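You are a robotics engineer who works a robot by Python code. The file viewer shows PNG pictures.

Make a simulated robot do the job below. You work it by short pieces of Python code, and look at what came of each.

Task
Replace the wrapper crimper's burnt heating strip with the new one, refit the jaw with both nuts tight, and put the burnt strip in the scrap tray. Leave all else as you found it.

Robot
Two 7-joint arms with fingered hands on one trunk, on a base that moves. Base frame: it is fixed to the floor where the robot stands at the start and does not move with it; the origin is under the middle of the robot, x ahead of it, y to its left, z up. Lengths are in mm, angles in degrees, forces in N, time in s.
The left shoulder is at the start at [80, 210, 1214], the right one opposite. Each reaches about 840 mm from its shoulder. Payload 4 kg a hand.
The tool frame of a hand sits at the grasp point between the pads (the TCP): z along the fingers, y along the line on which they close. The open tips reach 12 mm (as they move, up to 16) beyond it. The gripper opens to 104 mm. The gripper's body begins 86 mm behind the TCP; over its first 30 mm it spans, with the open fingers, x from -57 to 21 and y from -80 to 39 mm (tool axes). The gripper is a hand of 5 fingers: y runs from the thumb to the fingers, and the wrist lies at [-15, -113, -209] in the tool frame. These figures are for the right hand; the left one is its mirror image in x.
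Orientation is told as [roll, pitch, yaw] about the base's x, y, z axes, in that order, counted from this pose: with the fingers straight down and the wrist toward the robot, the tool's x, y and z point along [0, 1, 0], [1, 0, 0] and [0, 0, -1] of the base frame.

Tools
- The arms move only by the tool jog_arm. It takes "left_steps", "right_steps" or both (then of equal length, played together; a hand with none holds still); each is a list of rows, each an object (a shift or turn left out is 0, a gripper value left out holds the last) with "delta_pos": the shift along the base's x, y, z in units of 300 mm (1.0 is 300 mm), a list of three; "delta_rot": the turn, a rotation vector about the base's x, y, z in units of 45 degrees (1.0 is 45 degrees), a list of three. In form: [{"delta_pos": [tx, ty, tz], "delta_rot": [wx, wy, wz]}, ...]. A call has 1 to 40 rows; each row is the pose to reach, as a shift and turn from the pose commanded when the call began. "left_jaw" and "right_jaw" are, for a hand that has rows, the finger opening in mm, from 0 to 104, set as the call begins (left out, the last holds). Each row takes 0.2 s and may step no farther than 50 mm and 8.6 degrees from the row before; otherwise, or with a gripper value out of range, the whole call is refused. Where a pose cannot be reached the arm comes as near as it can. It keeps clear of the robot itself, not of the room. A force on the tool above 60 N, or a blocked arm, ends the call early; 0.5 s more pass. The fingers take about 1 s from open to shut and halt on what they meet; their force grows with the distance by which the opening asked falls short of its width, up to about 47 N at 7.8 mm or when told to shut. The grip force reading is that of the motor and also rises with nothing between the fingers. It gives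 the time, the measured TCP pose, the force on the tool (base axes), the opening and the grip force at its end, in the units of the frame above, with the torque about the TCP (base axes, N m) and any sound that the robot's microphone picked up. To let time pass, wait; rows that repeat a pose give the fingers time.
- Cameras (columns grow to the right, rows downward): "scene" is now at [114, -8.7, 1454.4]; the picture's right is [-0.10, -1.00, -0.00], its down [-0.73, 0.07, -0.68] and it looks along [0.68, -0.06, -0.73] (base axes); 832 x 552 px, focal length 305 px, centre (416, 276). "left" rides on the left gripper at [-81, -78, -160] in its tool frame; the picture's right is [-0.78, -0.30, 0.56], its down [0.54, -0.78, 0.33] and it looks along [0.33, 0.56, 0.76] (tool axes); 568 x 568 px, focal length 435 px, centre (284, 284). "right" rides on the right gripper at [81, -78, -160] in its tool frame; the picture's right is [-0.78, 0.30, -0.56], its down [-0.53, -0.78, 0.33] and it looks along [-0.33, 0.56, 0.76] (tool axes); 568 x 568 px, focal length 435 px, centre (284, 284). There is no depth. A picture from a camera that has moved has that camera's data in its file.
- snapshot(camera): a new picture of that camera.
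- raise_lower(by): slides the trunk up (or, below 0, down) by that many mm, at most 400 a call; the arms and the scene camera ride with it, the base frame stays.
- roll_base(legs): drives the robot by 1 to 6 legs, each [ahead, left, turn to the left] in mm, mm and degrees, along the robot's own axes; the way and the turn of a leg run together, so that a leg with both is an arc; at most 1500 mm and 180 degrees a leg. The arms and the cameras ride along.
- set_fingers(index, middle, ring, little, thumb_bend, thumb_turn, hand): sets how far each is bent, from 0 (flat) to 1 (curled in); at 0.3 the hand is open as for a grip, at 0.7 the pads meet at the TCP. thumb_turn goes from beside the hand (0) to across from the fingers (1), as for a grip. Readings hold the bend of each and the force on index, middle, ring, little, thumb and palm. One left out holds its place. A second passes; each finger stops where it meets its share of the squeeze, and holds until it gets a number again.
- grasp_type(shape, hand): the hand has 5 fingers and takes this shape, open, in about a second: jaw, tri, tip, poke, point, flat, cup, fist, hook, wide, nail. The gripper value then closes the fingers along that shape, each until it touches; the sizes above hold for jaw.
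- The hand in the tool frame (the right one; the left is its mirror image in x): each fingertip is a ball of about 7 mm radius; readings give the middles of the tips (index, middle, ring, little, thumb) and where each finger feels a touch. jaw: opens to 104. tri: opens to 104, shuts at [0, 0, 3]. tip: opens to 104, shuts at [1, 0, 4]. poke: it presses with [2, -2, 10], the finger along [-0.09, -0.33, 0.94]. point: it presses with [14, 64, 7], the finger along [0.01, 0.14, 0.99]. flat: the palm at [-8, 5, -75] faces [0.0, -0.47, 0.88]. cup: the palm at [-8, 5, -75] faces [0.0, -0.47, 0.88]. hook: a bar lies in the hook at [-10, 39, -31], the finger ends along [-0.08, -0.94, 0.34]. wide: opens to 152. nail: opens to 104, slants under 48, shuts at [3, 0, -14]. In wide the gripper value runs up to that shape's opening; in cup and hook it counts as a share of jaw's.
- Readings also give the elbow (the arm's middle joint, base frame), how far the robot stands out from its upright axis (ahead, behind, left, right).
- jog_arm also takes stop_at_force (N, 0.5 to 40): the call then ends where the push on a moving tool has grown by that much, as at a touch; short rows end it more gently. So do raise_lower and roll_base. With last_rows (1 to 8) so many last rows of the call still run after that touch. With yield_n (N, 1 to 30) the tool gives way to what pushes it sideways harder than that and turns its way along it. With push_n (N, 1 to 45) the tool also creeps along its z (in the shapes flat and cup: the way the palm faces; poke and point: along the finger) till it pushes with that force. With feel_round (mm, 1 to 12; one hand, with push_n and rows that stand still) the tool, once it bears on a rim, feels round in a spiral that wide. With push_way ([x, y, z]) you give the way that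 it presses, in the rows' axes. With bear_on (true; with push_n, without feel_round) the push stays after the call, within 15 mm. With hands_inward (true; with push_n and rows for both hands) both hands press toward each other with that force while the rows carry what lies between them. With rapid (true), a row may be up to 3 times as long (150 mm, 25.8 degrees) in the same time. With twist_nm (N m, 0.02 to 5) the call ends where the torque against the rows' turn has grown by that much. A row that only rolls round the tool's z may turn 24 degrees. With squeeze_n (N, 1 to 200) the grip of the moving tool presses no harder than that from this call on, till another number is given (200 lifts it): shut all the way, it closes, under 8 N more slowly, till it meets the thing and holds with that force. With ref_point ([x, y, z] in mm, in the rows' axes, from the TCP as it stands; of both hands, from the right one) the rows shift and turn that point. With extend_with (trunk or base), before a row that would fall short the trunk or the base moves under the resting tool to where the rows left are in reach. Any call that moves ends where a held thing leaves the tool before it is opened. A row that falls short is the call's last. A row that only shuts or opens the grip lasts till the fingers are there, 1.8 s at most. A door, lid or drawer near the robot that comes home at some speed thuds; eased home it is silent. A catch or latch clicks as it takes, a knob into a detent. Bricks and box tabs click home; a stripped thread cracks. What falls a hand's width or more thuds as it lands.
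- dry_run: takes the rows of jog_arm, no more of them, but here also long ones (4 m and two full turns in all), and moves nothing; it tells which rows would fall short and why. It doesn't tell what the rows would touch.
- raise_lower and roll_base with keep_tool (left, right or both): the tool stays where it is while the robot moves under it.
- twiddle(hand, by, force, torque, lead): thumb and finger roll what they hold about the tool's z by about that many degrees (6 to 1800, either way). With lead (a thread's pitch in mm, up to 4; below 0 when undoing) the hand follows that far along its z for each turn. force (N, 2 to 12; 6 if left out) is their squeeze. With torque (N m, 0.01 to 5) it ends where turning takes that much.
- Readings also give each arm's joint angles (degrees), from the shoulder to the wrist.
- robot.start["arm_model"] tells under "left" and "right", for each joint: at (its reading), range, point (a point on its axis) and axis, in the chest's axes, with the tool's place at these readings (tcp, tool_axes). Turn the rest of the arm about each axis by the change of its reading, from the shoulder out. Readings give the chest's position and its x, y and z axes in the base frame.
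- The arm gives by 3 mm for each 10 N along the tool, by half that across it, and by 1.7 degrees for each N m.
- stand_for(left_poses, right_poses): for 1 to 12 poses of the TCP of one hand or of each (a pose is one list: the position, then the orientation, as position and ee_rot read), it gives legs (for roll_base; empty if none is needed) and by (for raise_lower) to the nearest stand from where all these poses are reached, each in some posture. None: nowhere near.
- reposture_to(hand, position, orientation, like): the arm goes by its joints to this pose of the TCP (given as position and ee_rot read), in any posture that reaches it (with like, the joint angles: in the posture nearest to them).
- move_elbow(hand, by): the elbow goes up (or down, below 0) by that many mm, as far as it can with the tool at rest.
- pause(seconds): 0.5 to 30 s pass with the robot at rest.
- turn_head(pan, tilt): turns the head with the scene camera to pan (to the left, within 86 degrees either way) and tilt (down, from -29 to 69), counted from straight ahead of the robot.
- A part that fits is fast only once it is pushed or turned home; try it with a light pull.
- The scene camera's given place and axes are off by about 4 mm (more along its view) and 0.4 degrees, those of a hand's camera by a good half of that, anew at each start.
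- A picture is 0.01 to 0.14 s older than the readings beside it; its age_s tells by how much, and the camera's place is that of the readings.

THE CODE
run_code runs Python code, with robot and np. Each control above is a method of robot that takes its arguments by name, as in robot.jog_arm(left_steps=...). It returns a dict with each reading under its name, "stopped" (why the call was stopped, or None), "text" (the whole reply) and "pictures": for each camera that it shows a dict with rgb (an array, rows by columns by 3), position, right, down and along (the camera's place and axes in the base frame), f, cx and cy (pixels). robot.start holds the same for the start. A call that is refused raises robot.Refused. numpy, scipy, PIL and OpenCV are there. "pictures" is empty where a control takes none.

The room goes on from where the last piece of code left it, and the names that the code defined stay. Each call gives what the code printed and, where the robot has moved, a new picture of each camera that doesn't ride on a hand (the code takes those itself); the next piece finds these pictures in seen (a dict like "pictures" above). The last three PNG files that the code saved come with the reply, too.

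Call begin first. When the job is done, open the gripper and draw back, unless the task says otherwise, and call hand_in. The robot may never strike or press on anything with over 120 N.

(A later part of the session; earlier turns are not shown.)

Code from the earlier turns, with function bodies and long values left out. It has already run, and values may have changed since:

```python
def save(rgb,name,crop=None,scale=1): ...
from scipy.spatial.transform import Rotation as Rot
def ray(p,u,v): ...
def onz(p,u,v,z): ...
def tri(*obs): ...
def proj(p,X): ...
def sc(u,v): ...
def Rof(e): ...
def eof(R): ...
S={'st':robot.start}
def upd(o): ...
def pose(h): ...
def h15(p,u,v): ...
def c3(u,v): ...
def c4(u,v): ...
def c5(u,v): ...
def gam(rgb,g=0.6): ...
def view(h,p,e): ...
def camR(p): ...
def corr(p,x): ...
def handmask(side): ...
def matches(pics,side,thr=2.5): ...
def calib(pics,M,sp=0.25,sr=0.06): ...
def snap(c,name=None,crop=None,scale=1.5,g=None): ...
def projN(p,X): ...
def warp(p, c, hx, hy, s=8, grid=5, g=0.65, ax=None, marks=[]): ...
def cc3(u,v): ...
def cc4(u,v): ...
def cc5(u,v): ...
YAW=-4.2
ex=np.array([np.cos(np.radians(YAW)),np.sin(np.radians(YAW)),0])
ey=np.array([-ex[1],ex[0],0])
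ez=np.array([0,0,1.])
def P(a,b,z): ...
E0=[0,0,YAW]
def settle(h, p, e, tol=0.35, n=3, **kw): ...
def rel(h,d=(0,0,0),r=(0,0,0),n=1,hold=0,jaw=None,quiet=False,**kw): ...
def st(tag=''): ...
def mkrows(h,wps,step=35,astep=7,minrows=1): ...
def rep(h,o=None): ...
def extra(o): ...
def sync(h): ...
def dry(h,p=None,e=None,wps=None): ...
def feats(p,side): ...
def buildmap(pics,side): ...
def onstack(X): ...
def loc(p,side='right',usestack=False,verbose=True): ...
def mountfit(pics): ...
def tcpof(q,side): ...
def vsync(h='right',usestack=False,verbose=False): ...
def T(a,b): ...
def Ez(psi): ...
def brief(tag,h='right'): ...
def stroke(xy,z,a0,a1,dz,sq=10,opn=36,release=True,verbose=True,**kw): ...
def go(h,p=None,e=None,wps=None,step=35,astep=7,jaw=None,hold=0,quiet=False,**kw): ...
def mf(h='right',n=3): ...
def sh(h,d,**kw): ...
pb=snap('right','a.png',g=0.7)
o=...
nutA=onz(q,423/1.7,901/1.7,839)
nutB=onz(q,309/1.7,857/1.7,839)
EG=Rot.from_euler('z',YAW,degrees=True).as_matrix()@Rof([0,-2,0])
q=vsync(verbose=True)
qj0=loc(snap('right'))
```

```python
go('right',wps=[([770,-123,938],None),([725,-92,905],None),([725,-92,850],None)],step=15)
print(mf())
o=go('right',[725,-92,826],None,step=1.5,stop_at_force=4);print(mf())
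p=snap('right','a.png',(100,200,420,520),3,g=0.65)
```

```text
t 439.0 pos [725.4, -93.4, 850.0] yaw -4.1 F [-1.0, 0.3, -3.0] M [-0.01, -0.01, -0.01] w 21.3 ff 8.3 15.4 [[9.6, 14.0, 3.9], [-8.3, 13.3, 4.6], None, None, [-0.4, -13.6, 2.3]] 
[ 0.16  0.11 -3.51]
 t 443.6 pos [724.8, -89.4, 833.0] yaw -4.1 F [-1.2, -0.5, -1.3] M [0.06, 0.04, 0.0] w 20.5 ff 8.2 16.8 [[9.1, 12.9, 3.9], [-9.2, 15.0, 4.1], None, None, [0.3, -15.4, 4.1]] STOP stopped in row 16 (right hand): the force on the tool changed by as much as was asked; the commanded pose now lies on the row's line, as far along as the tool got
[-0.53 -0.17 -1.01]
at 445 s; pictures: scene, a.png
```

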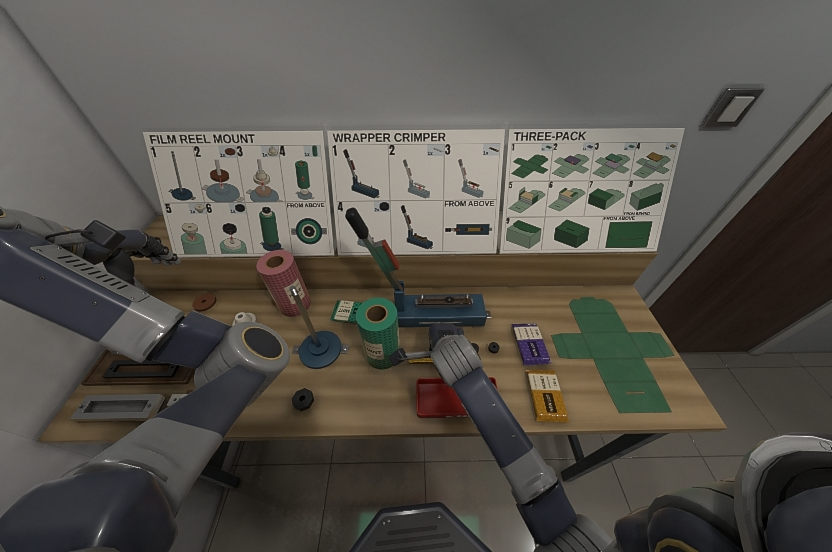

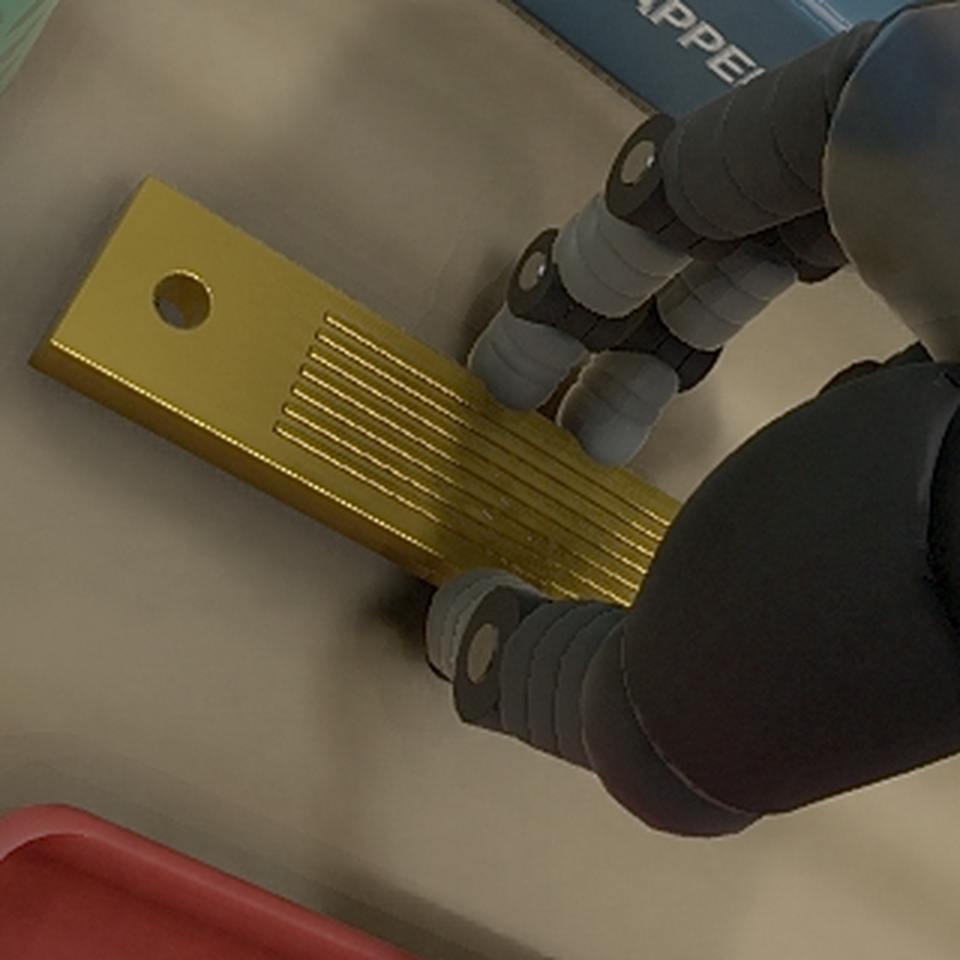

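```python
go('right',jaw=46,hold=3)
go('right',[725,-92,880],None,step=10,hold=1)
pj=snap('right','a.png',g=0.7)
go('right',wps=[([750,-140,950],EG),([810,-165,950],EG)],step=25,hold=2)
qs=vsync(verbose=True);save(gam(qs['rgb'],0.65),'b.png',(0,130,400,480),3)
go('right',[775,-185,930],[0,-30,0],step=25,hold=2)
qs2=vsync(verbose=True)
save(np.vstack([warp(qs2,P(-14,0,890),30,80,8,ax=(ez,ey),g=0.5),warp(qs,P(0,0,888),25,80,8,ax=(ex,ey))]),'c.png')
```

```text
t 446.7 pos [725.2, -89.8, 833.3] yaw -4.1 F [-0.2, 0.8, 1.0] M [0.0, 0.04, -0.02] w 45.7 ff 0.0 1.5 [None, None, None, None, [4.8, -35.6, 12.5]] 
 t 448.2 pos [725.4, -91.7, 879.0] yaw -4.1 F [0.2, -0.3, -0.4] M [0.0, -0.02, 0.0] w 45.1 ff 0.0 0.0 None 
 t 450.1 pos [808.5, -166.2, 948.7] yaw -4.1 F [0.1, 0.6, -0.6] M [-0.01, 0.02, -0.02] w 45.1 ff 0.0 0.0 None 
loc n 222 inl 140 low 8 x [-0.53 -0.24  0.57 -0.01 -0.06 -0.02] tcp [ 808.27 -166.11  948.65] [-0.03 -1.89 -4.12]
 t 451.8 pos [776.3, -183.8, 930.0] yaw 0.2 F [0.4, -0.4, 0.0] M [-0.03, -0.01, 0.02] w 45.1 ff 0.0 0.0 None 
loc n 381 inl 271 low 1 x [-0.74  0.18 -0.15 -0.05 -0.12 -0.08] tcp [ 777.79 -183.76  929.93] [ -0.07 -29.84   0.05]
at 452 s; pictures: scene, a.png, b.png, c.png
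```

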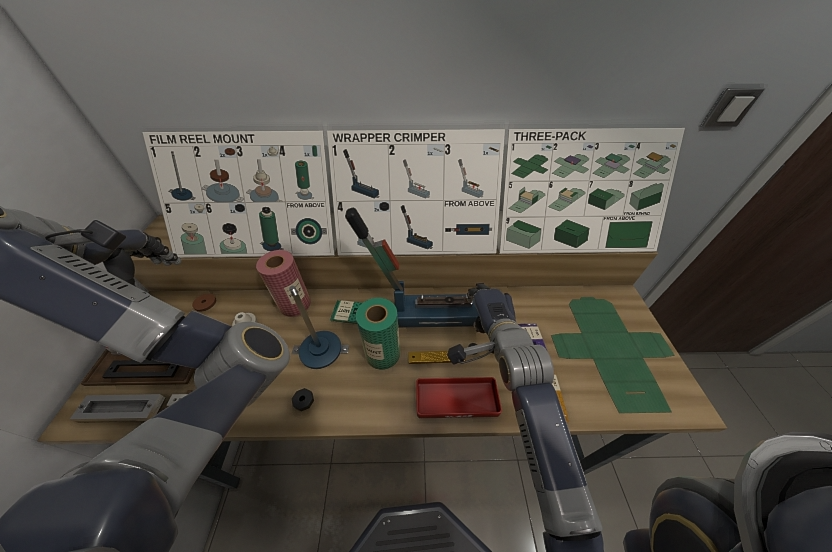

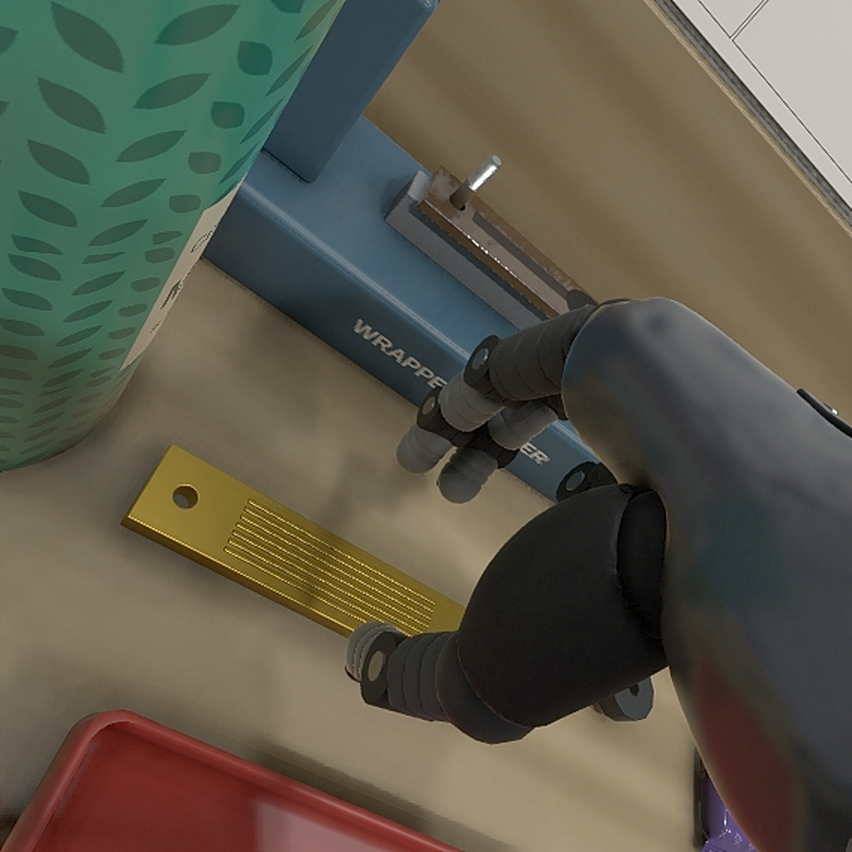

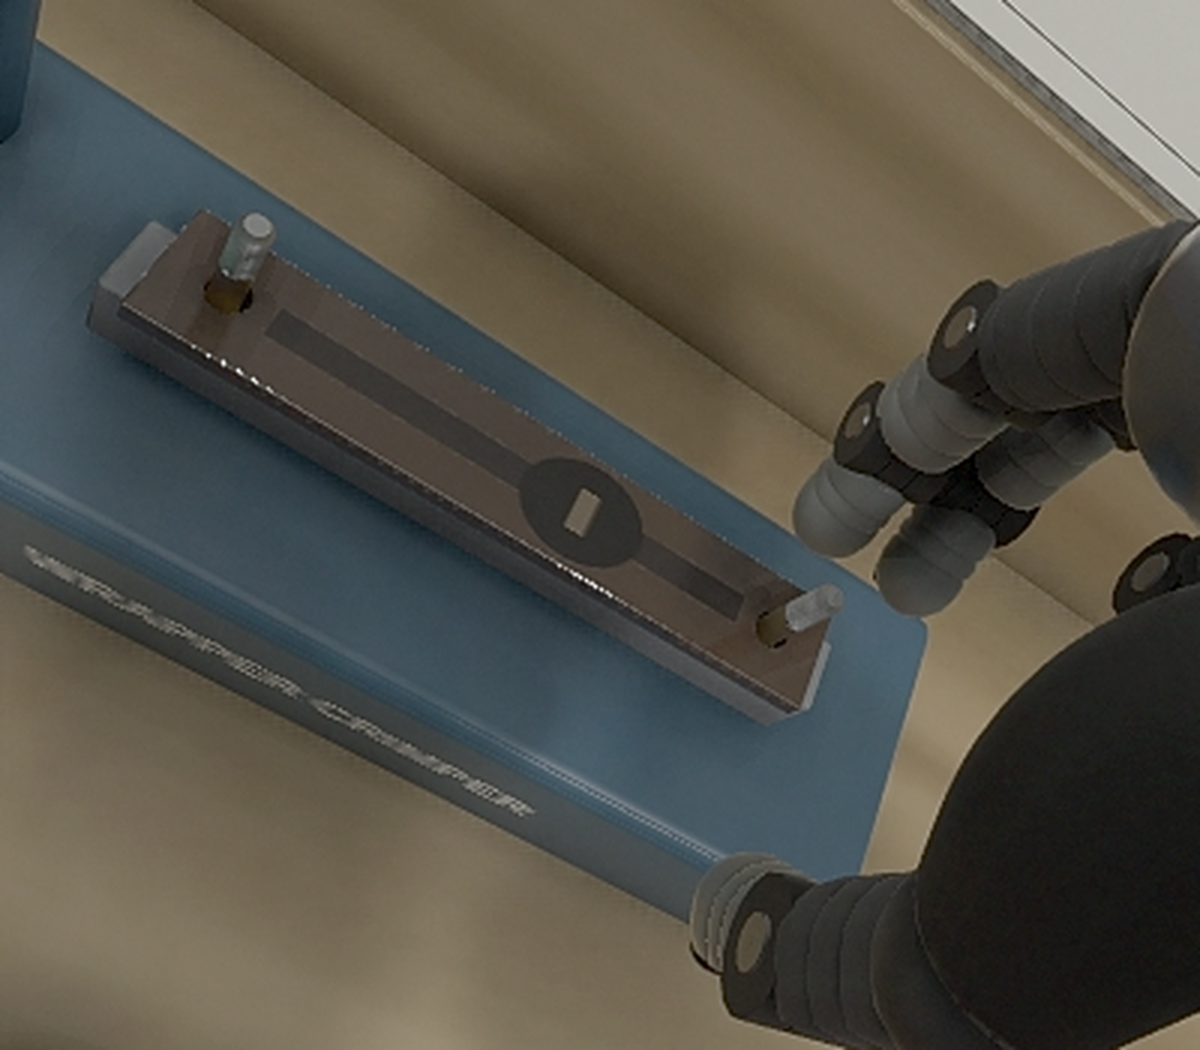

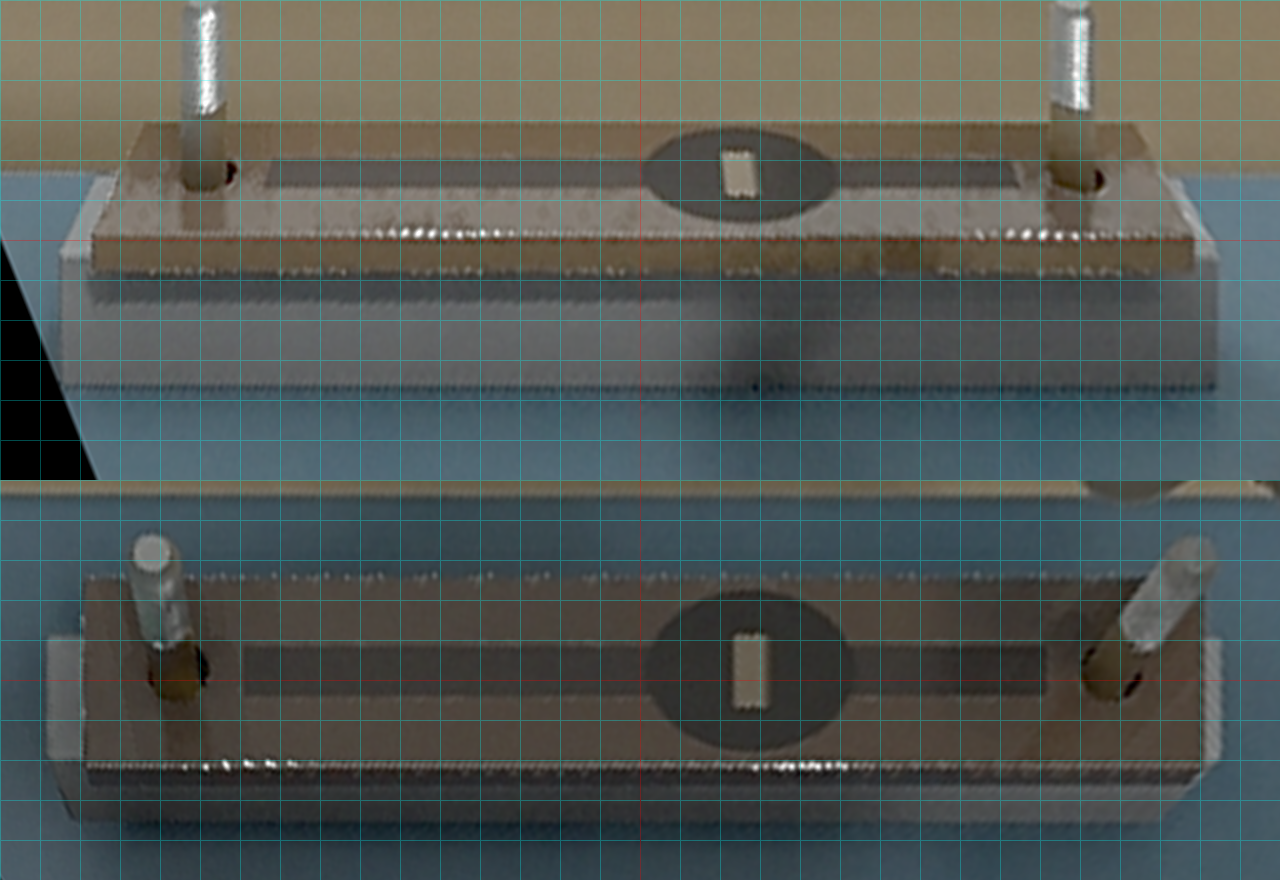

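```python
print(tri((qs,123/3,130+302/3),(qs2,*proj(qs2,P(-14,(640-92)/8,890+(240-236)/8)))))
sL,r1=tri((qs,257/3,130+226/3),(pj,494/1.5,160/1.5));print(sL,r1)
go('right',wps=[([800,-160,950],EG),(P(0.5,0,935),EG)],step=20,jaw=42,hold=1)
q=vsync(verbose=True)
go('right',P(0.5,0,889.8),EG,step=6,stop_at_force=4,hold=2)
q=vsync(verbose=True)
go('right',P(0.5,0,889.8),EG,hold=1)
go('right',jaw=0,squeeze_n=9,hold=5);print(S['st']['right_fingertips'],S['st']['right_finger forces'],mf())
qb0=loc(snap('right'));save(gam(qb0['rgb'],0.65),'a.png',(100,200,420,520),3)
```

```text
(array([845.33, -53.56, 888.31]), array([0.16, 0.16]))
[856.53 -65.19 911.04] [0.43 0.43]
 t 453.9 pos [851.8, -120.7, 934.2] yaw -4.3 F [-0.1, -0.1, 0.3] M [0.02, -0.03, 0.01] w 41.7 ff 0.0 0.0 None 
loc n 190 inl 105 low 0 x [ 0.49  0.1   0.68 -0.07 -0.05 -0.03] tcp [ 852.08 -120.89  934.92] [-0.   -2.18 -4.33]
 t 456.2 pos [850.4, -125.1, 890.3] yaw -4.1 F [-0.4, -0.6, -0.2] M [-0.01, 0.01, 0.0] w 41.7 ff 0.0 0.0 None 
loc n 57 inl 29 low 0 x [-0.54 -0.03  0.15  0.04  0.05  0.05] tcp [ 850.08 -125.19  890.01] [ 0.02 -1.97 -4.26]
 t 456.8 pos [850.8, -123.3, 890.7] yaw -4.1 F [0.1, -0.8, -0.7] M [-0.01, -0.01, 0.01] w 41.7 ff 0.0 0.0 None 
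 t 459.4 pos [850.9, -123.6, 890.7] yaw -4.2 F [-0.4, 0.2, 0.6] M [0.01, 0.0, 0.0] w 18.5 ff 4.8 9.3 [[9.0, 10.4, 4.1], [-7.8, 10.6, 2.8], None, None, [-0.1, -12.3, 3.0]] 
[[9.0, 15.0, 3.8], [-7.9, 15.8, 3.6], [-25.3, -4.9, -65.4], [-36.9, -5.9, -70.2], [0.1, -17.7, 2.6]] [4.8, 4.3, 0.0, 0.0, 9.3, 0.0] [-0.19 -0.03 -0.31]
loc n 72 inl 32 low 0 x [ 0.39 -0.17  0.37  0.05  0.1   0.09] tcp [ 851.41 -123.05  890.27] [ 0.04 -1.94 -4.36]
at 460 s; pictures: scene, a.png
```

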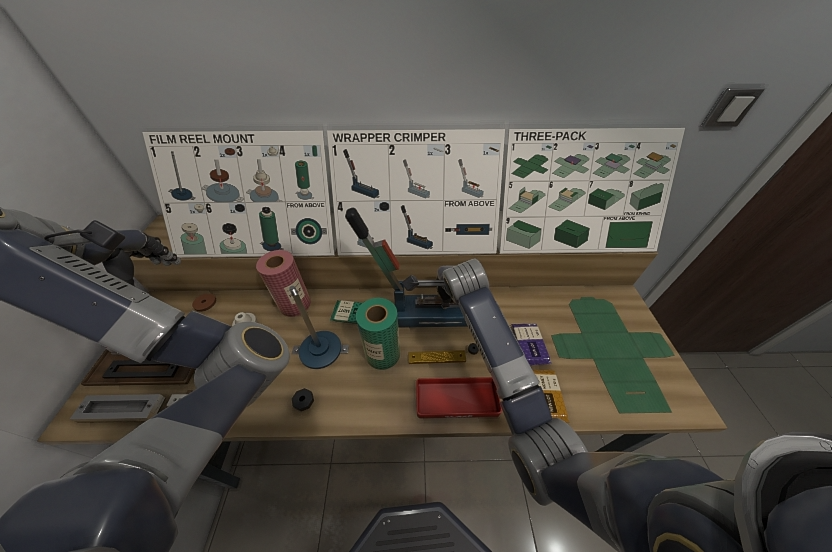

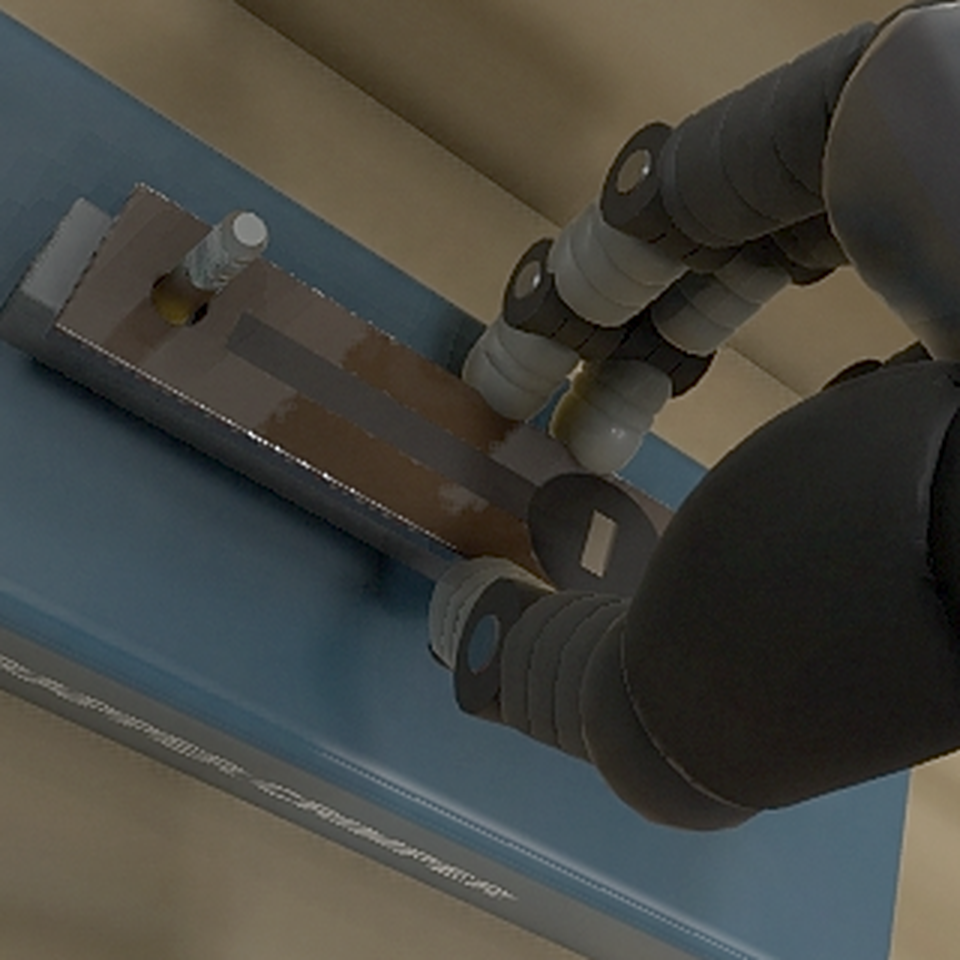

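```python
sh('right',[0,0,12],step=1.5,stop_at_force=4);print(mf())
p=snap('right','a.png',(100,200,420,520),3,g=0.65)
if not S['st']['stopped']:
    sh('right',[0,0,32],step=2.5,stop_at_force=4);print(mf())
    qb1=snap('right','b.png',(100,200,420,520),3,g=0.65)
s3=snap('scene')
save(warp(s3,[640,-120,845],110,160,4,grid=20),'c.png')
```

```text
t 462.2 pos [851.5, -123.6, 902.0] yaw -4.2 F [-0.3, 0.1, -0.9] M [0.01, -0.02, 0.01] w 16.5 ff 4.8 9.0 [[9.5, 10.4, 4.2], [-9.0, 11.2, 3.9], None, None, [0.4, -12.8, 4.0]] 
[-0.04 -0.27 -0.43]
 t 466.1 pos [851.5, -124.7, 935.2] yaw -4.1 F [0.0, -0.2, -1.3] M [0.0, 0.02, 0.03] w 16.5 ff 4.4 9.2 [[9.0, 10.5, 4.5], [-9.1, 10.8, 4.7], None, None, [0.6, -12.8, 3.2]] 
[-0.01 -0.41 -0.51]
at 467 s; pictures: scene, a.png, b.png, c.png
```

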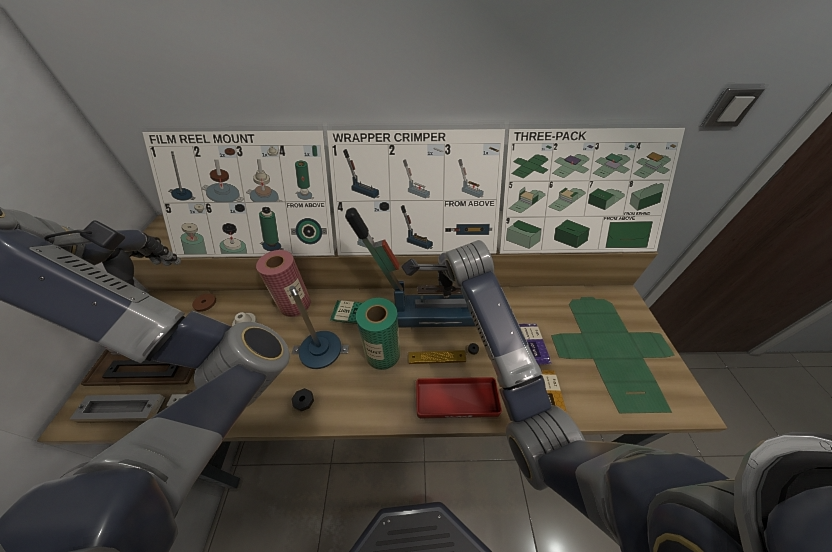

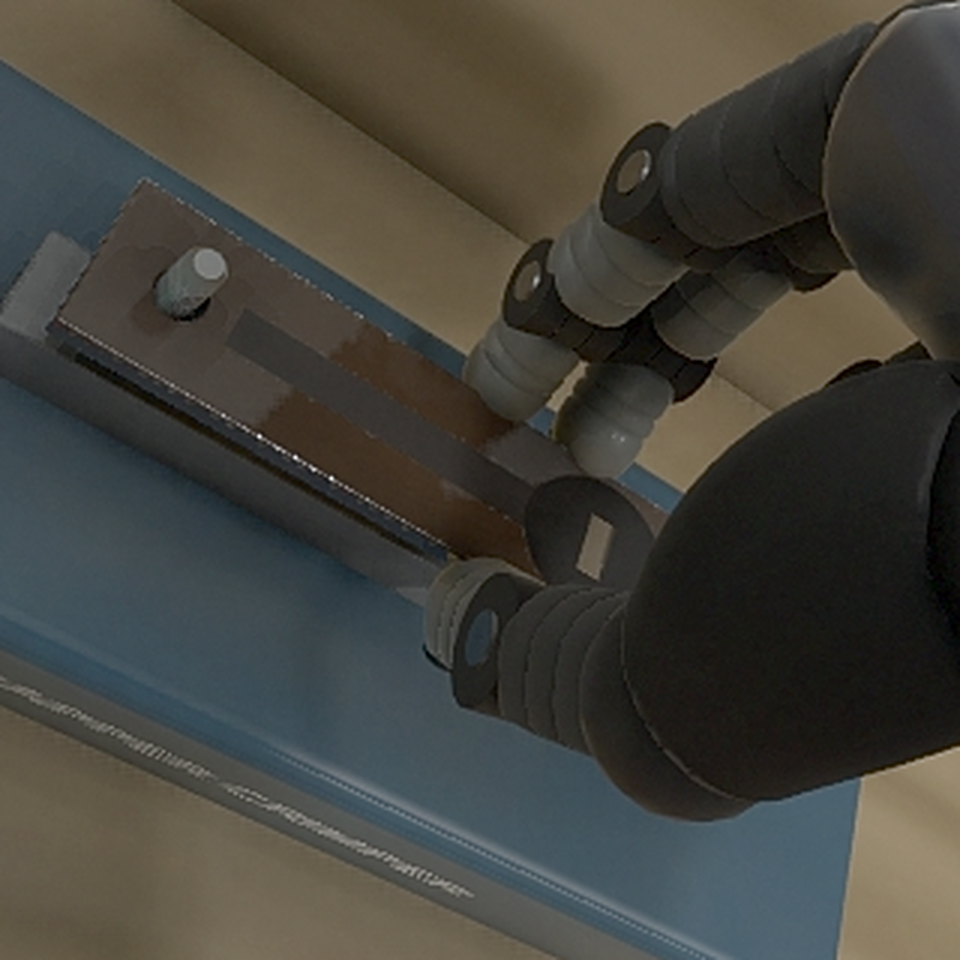

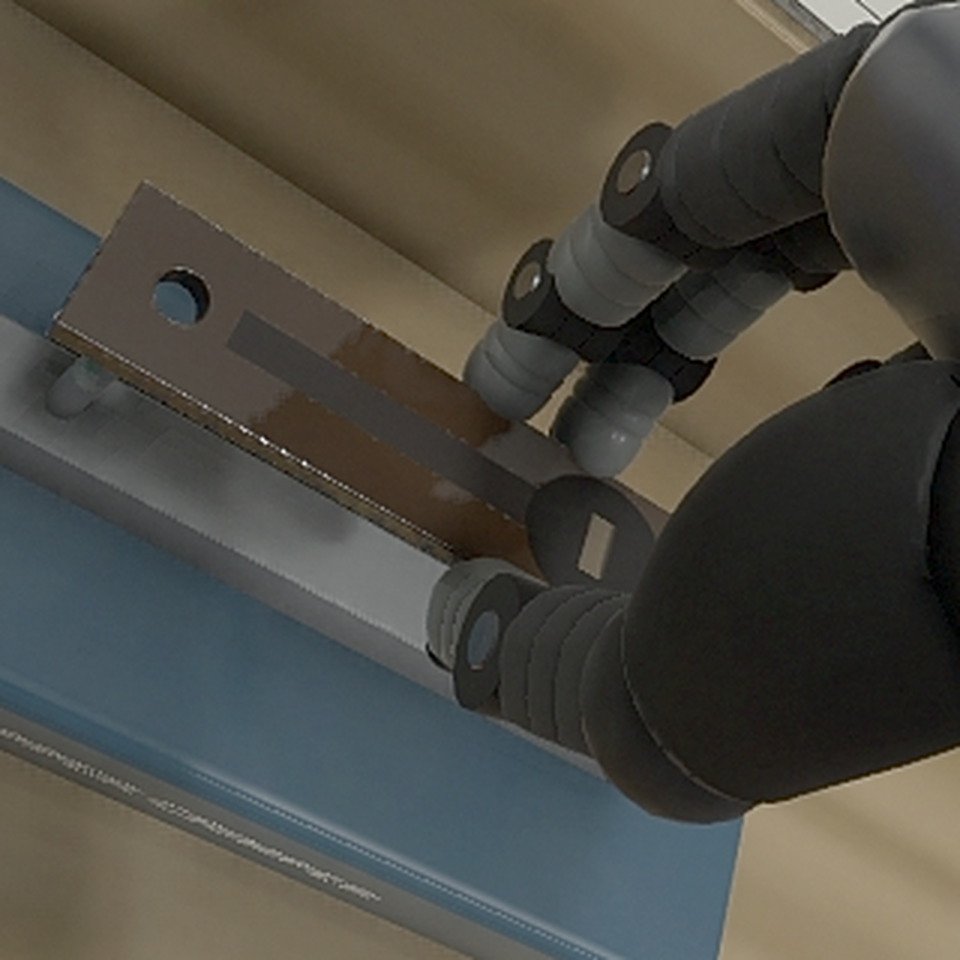

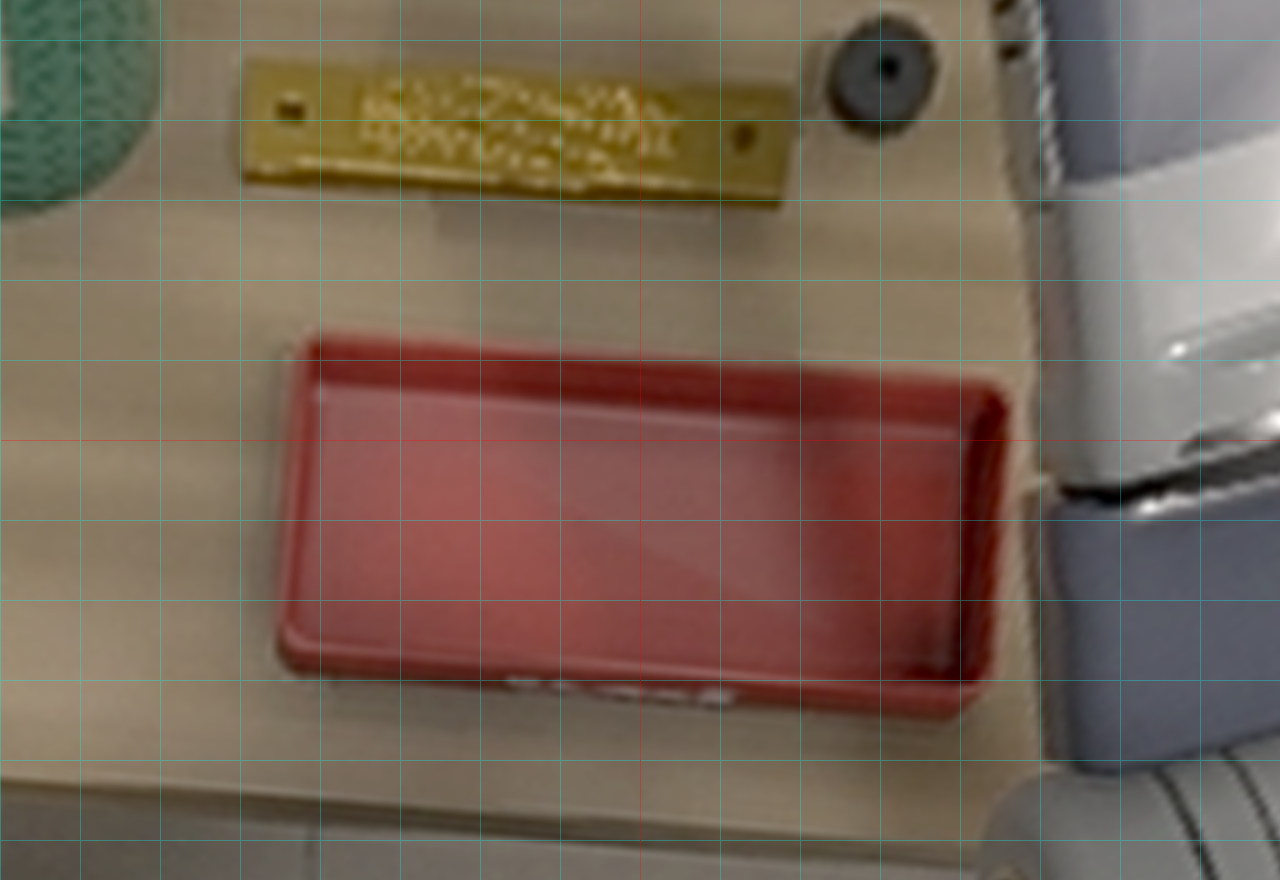

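```python
save(warp(s3,[760,-330,824],190,240,2.6,grid=20),'a.png')
print(onz(s3,560,290,824),onz(s3,500,289,824))
dry('right',wps=[([820,-330,935],None),([820,-330,833],None)])
```

```text
[ 910.68 -482.45  824.  ] [ 930.02 -306.88  824.  ]
every row is in reach
right fingertips at the last pose, as now bent (base frame): [[837.0, -323.0, 830.0], [835.0, -341.0, 830.0], [811.0, -355.0, 899.0], [809.0, -367.0, 904.0], [802.0, -329.0, 830.0]]
at 467 s; pictures: scene, a.png
```

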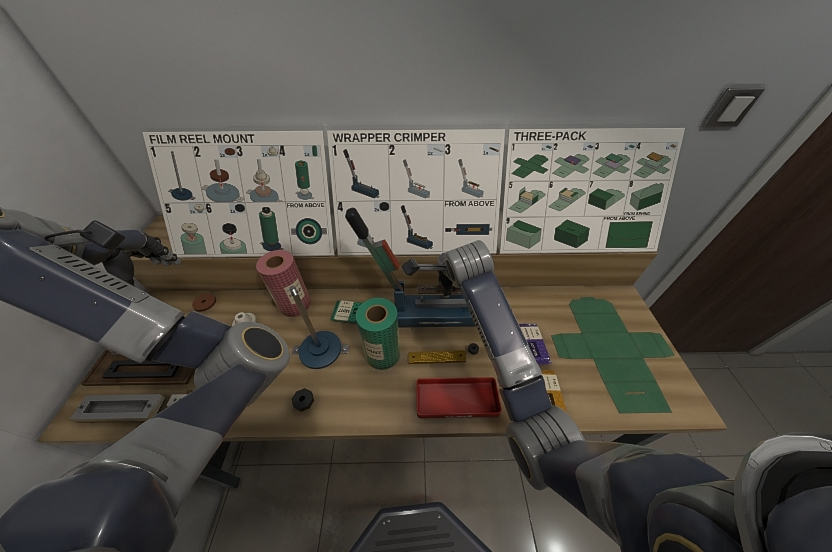

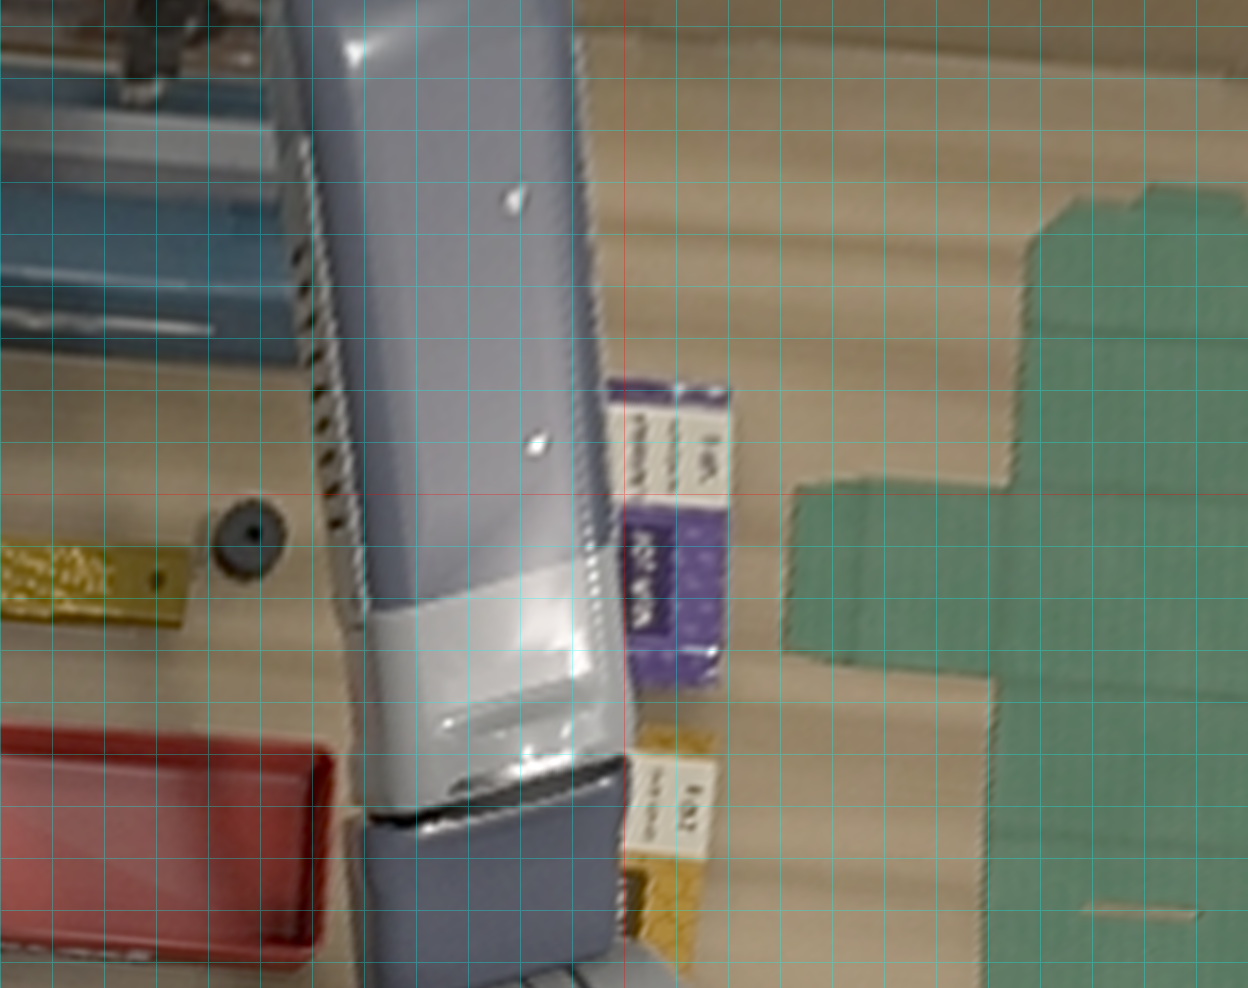

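```python
go('right',wps=[([845,-180,950],None),([843,-385,950],None),([843,-385,870],None)],step=25,hold=1)
p=snap('right','a.png',g=0.7)
o=go('right',[843,-385,826],None,step=2,stop_at_force=2);print(mf())
p=snap('right','b.png',g=0.7)
```

```text
t 471.2 pos [844.3, -386.2, 869.8] yaw -4.3 F [0.7, 0.0, -0.2] M [0.02, 0.0, -0.02] w 16.6 ff 4.8 9.2 [[9.0, 10.5, 4.2], [-9.6, 11.6, 4.4], None, None, [0.2, -12.5, 3.7]] 
 t 475.9 pos [843.0, -384.9, 832.1] yaw -4.3 F [-0.3, -0.2, -0.6] M [0.03, -0.02, 0.02] w 17.5 ff 4.4 9.5 [[8.9, 10.6, 3.6], [-10.4, 10.9, 4.0], None, None, [-0.8, -13.1, 2.6]] STOP stopped in row 21 (right hand): the force on the tool changed by as much as was asked; the commanded pose now lies on the row's line, as far along as the tool got
[-0.33  0.05 -0.35]
at 477 s; pictures: scene, a.png, b.png
```

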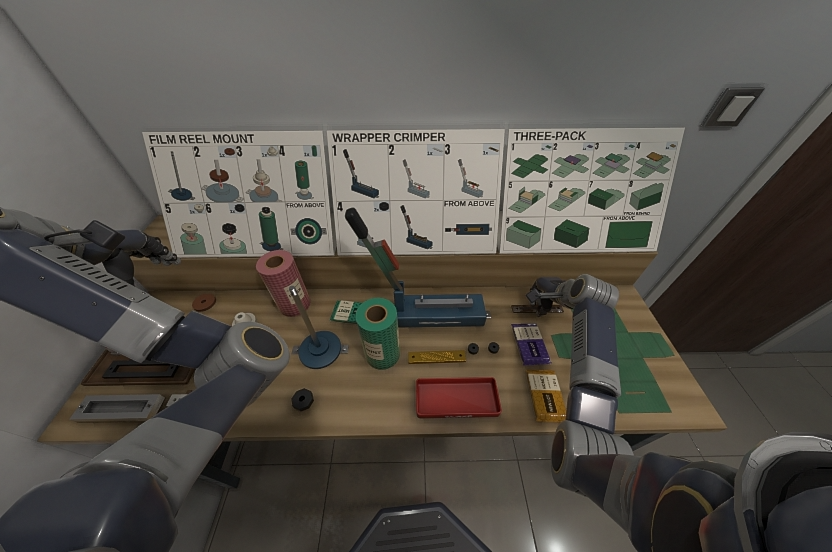

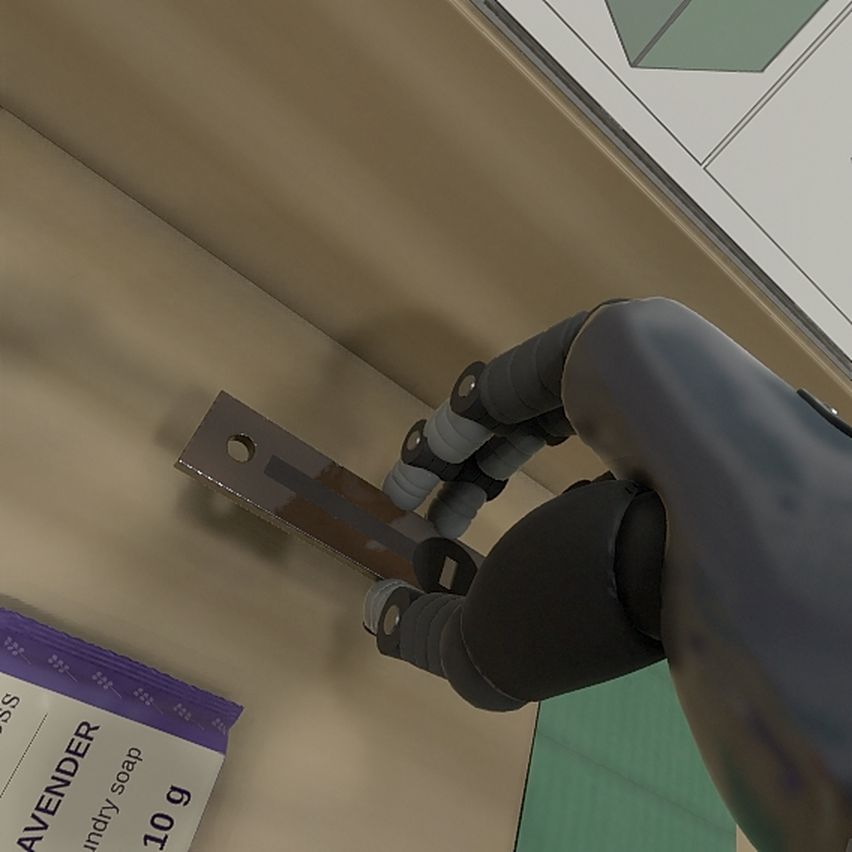

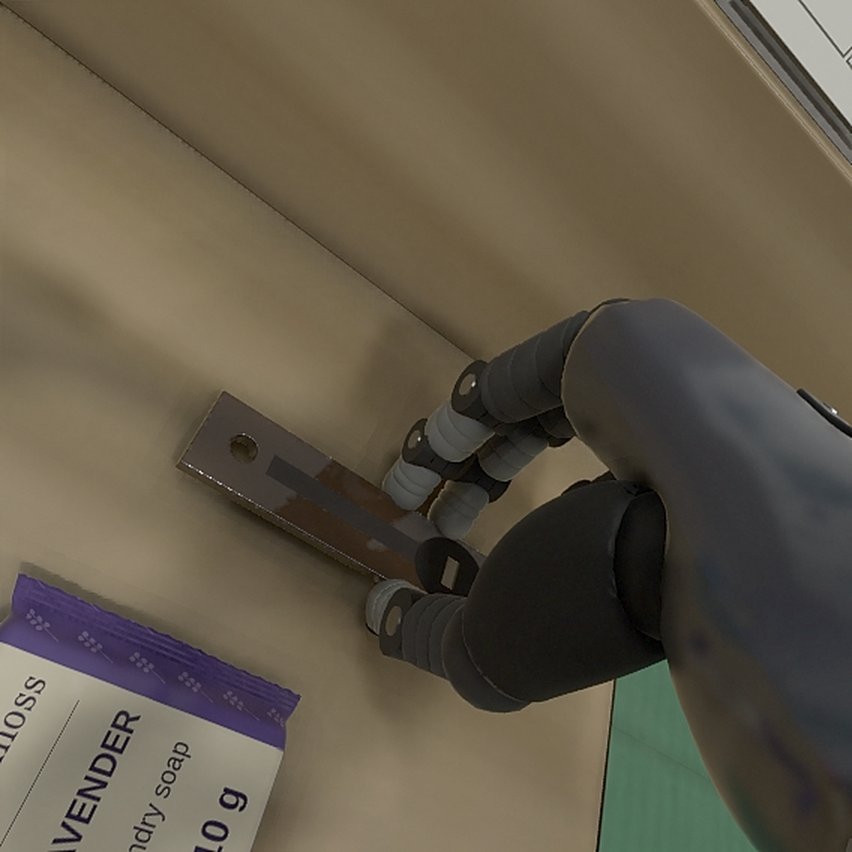

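```python
go('right',jaw=40,hold=3)
go('right',[843,-385,885],None,step=10,hold=1)
pburnt=snap('right','a.png',g=0.7)
go('right',[790,-385,990],None,step=25)
o=upd(robot.grasp_type(shape='tri',hand='left'));print(o['left_fingertips'])
sync('left')
dry('left',wps=[([660,430,1000],E0),([655,430,850],E0)])
go('left',[650,450,980],E0,jaw=44,hold=2)
print(S['st']['left_joint angles'],S['st']['left_elbow'],S['st']['left_fingertips'])
pl=snap('left','b.png',g=0.8)
```

```text
t 478.7 pos [841.3, -386.4, 832.2] yaw -4.3 F [0.9, -0.1, -0.4] M [-0.01, 0.0, 0.0] w 38.4 ff 0.0 0.3 None 
 t 480.4 pos [842.2, -386.5, 888.4] yaw -4.3 F [-0.6, 0.0, -0.1] M [0.01, -0.01, -0.02] w 38.4 ff 0.0 0.1 None 
 t 481.9 pos [790.5, -385.4, 991.0] yaw -4.4 F [-0.7, -0.4, 0.8] M [-0.02, 0.01, -0.01] w 38.6 ff 0.1 0.0 None 
[[-7.6, 58.2, 3.3], [9.4, 59.6, 3.4], [25.0, -6.8, -51.1], [35.6, -8.6, -55.0], [0.6, -58.6, 1.6]]
every row is in reach
left fingertips at the last pose, as now bent (base frame): [[712.0, 419.0, 848.0], [714.0, 436.0, 847.0], [649.0, 456.0, 902.0], [648.0, 468.0, 906.0], [595.0, 435.0, 849.0]]
 t 484.9 pos [647.7, 448.8, 978.7] yaw -4.4 F [-0.2, 0.2, 0.3] M [0.01, -0.02, 0.03] w 43.1 ff 0.0 0.0 None 
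[9.1, 37.6, 58.5, 103.2, 3.2, -110.6, -68.3] [508.4, 218.3, 1026.1] [[-8.0, 29.6, 4.0], [9.3, 28.8, 2.8], [25.6, -6.4, -55.0], [35.8, -8.0, -61.3], [0.0, -29.4, 2.6]]
at 485 s; pictures: scene, a.png, b.png
```

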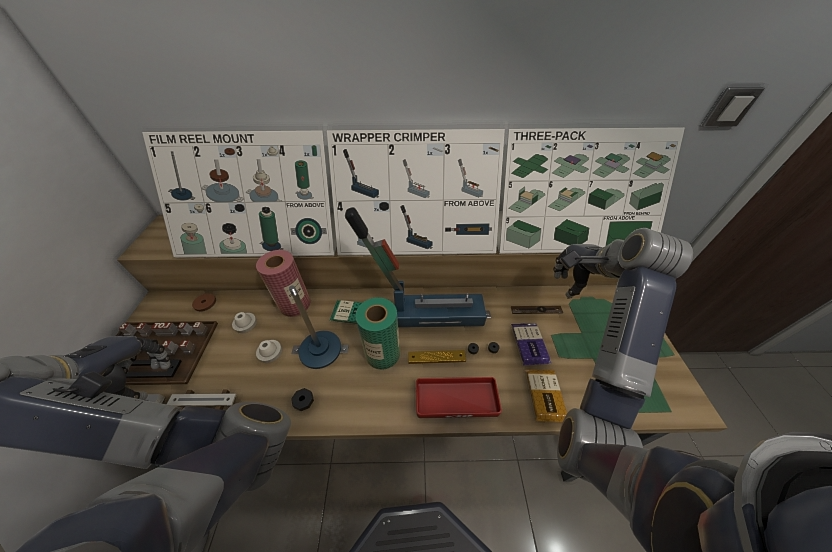

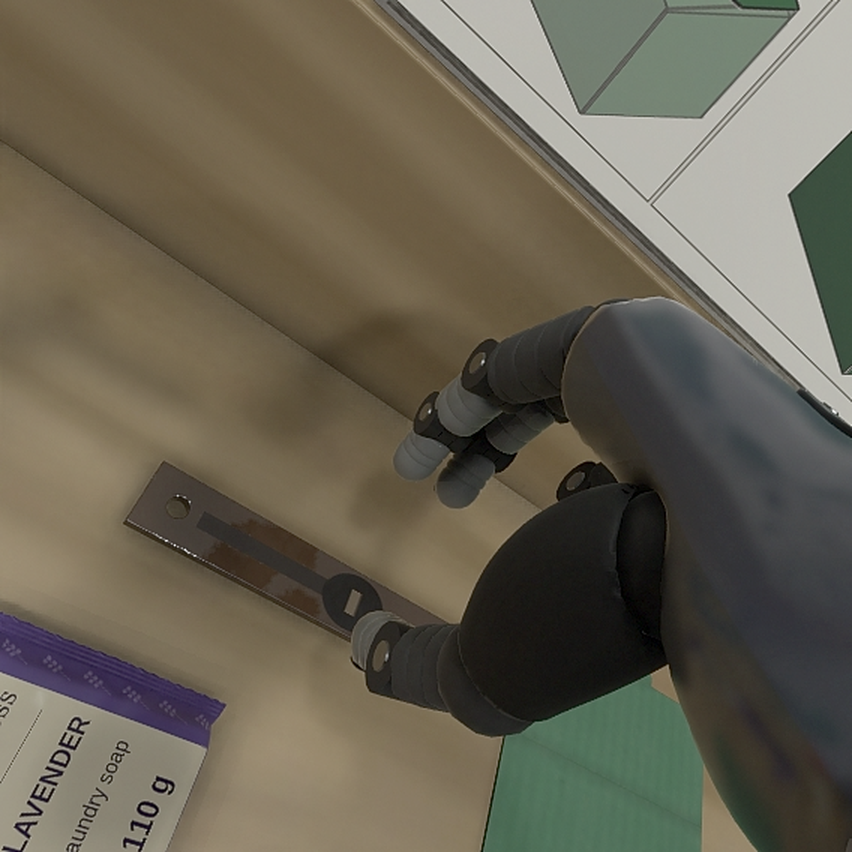

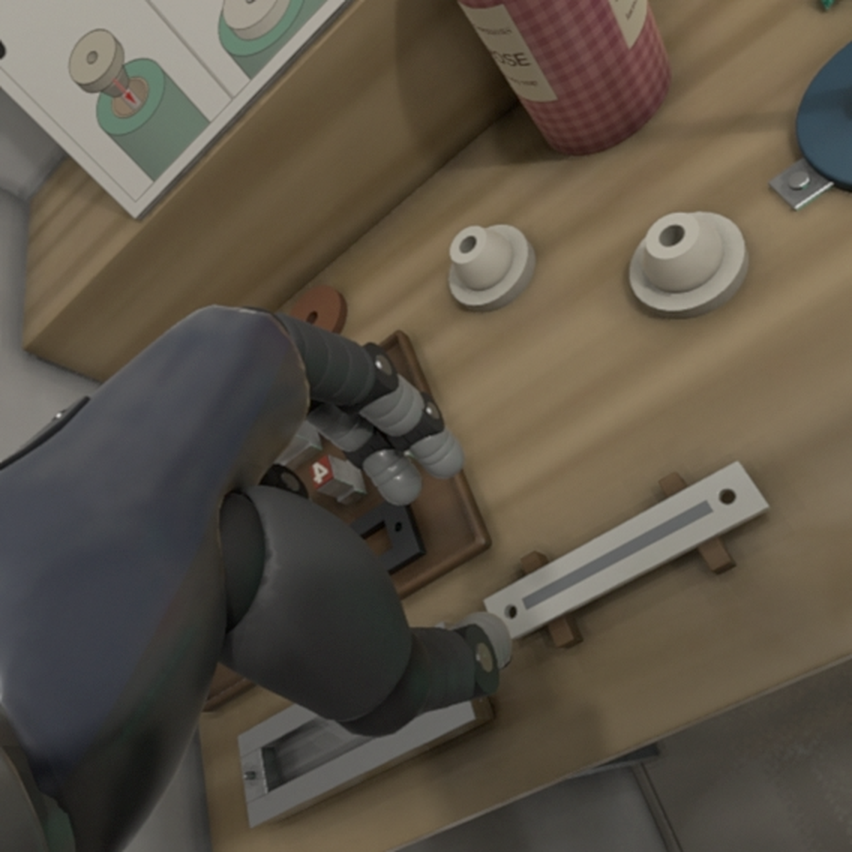

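```python
def view(h,p,e):
    go(h,p,e,quiet=True,hold=2); brief('',h)
    pic=robot.snapshot(camera=h)['pictures'][h]; pic['tcp']=pose(h); return pic
VL=[]
VL.append(view('left',[640,470,930],[0,0,-4]))
VL.append(view('left',[650,470,930],[0,0,-35]))
VL.append(view('left',[670,470,930],[0,-15,20]))
VL.append(view('left',[650,480,900],[0,-28,-10]))
VL.append(view('left',[660,440,930],[-20,-10,-10]))
VL.append(view('left',[660,490,930],[15,-10,0]))
VL.append(view('left',[700,470,970],[0,-18,-15]))
im=np.vstack([np.hstack([v['rgb'] for v in VL[:3]]),np.hstack([v['rgb'] for v in VL[3:6]])])
save(im,'a.png')
```

```text
t 485.8 pos [639.2, 469.2, 930.9] yaw -3.8 F [-0.5, 0.3, 0.2] M [0.0, -0.03, -0.03] w 43.1 ff 0.1 0.1 None 
 t 487.7 pos [649.4, 471.5, 930.8] yaw -35.0 F [0.1, 0.1, -0.4] M [0.02, -0.04, 0.02] w 43.4 ff 0.0 0.0 None 
 t 490.0 pos [669.5, 471.4, 930.7] yaw 19.9 F [-0.5, 0.0, 0.5] M [-0.01, 0.02, 0.01] w 43.4 ff 0.1 0.0 None 
 t 491.7 pos [648.2, 480.3, 899.8] yaw -10.0 F [0.0, 0.3, -0.3] M [0.03, 0.01, 0.02] w 43.4 ff 0.0 0.0 None 
 t 492.9 pos [660.3, 441.9, 933.4] yaw -10.2 F [-0.3, 0.7, 0.2] M [-0.01, 0.06, -0.03] w 43.4 ff 0.0 0.1 None 
 t 494.6 pos [659.3, 490.8, 929.9] yaw 0.2 F [0.2, -1.1, 0.1] M [0.0, -0.01, 0.0] w 43.4 ff 0.0 0.1 None 
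 t 496.0 pos [699.6, 470.2, 971.0] yaw -15.1 F [0.2, -0.3, 0.2] M [0.02, -0.04, 0.01] w 43.4 ff 0.0 0.0 None
at 496 s; pictures: scene, a.png
```

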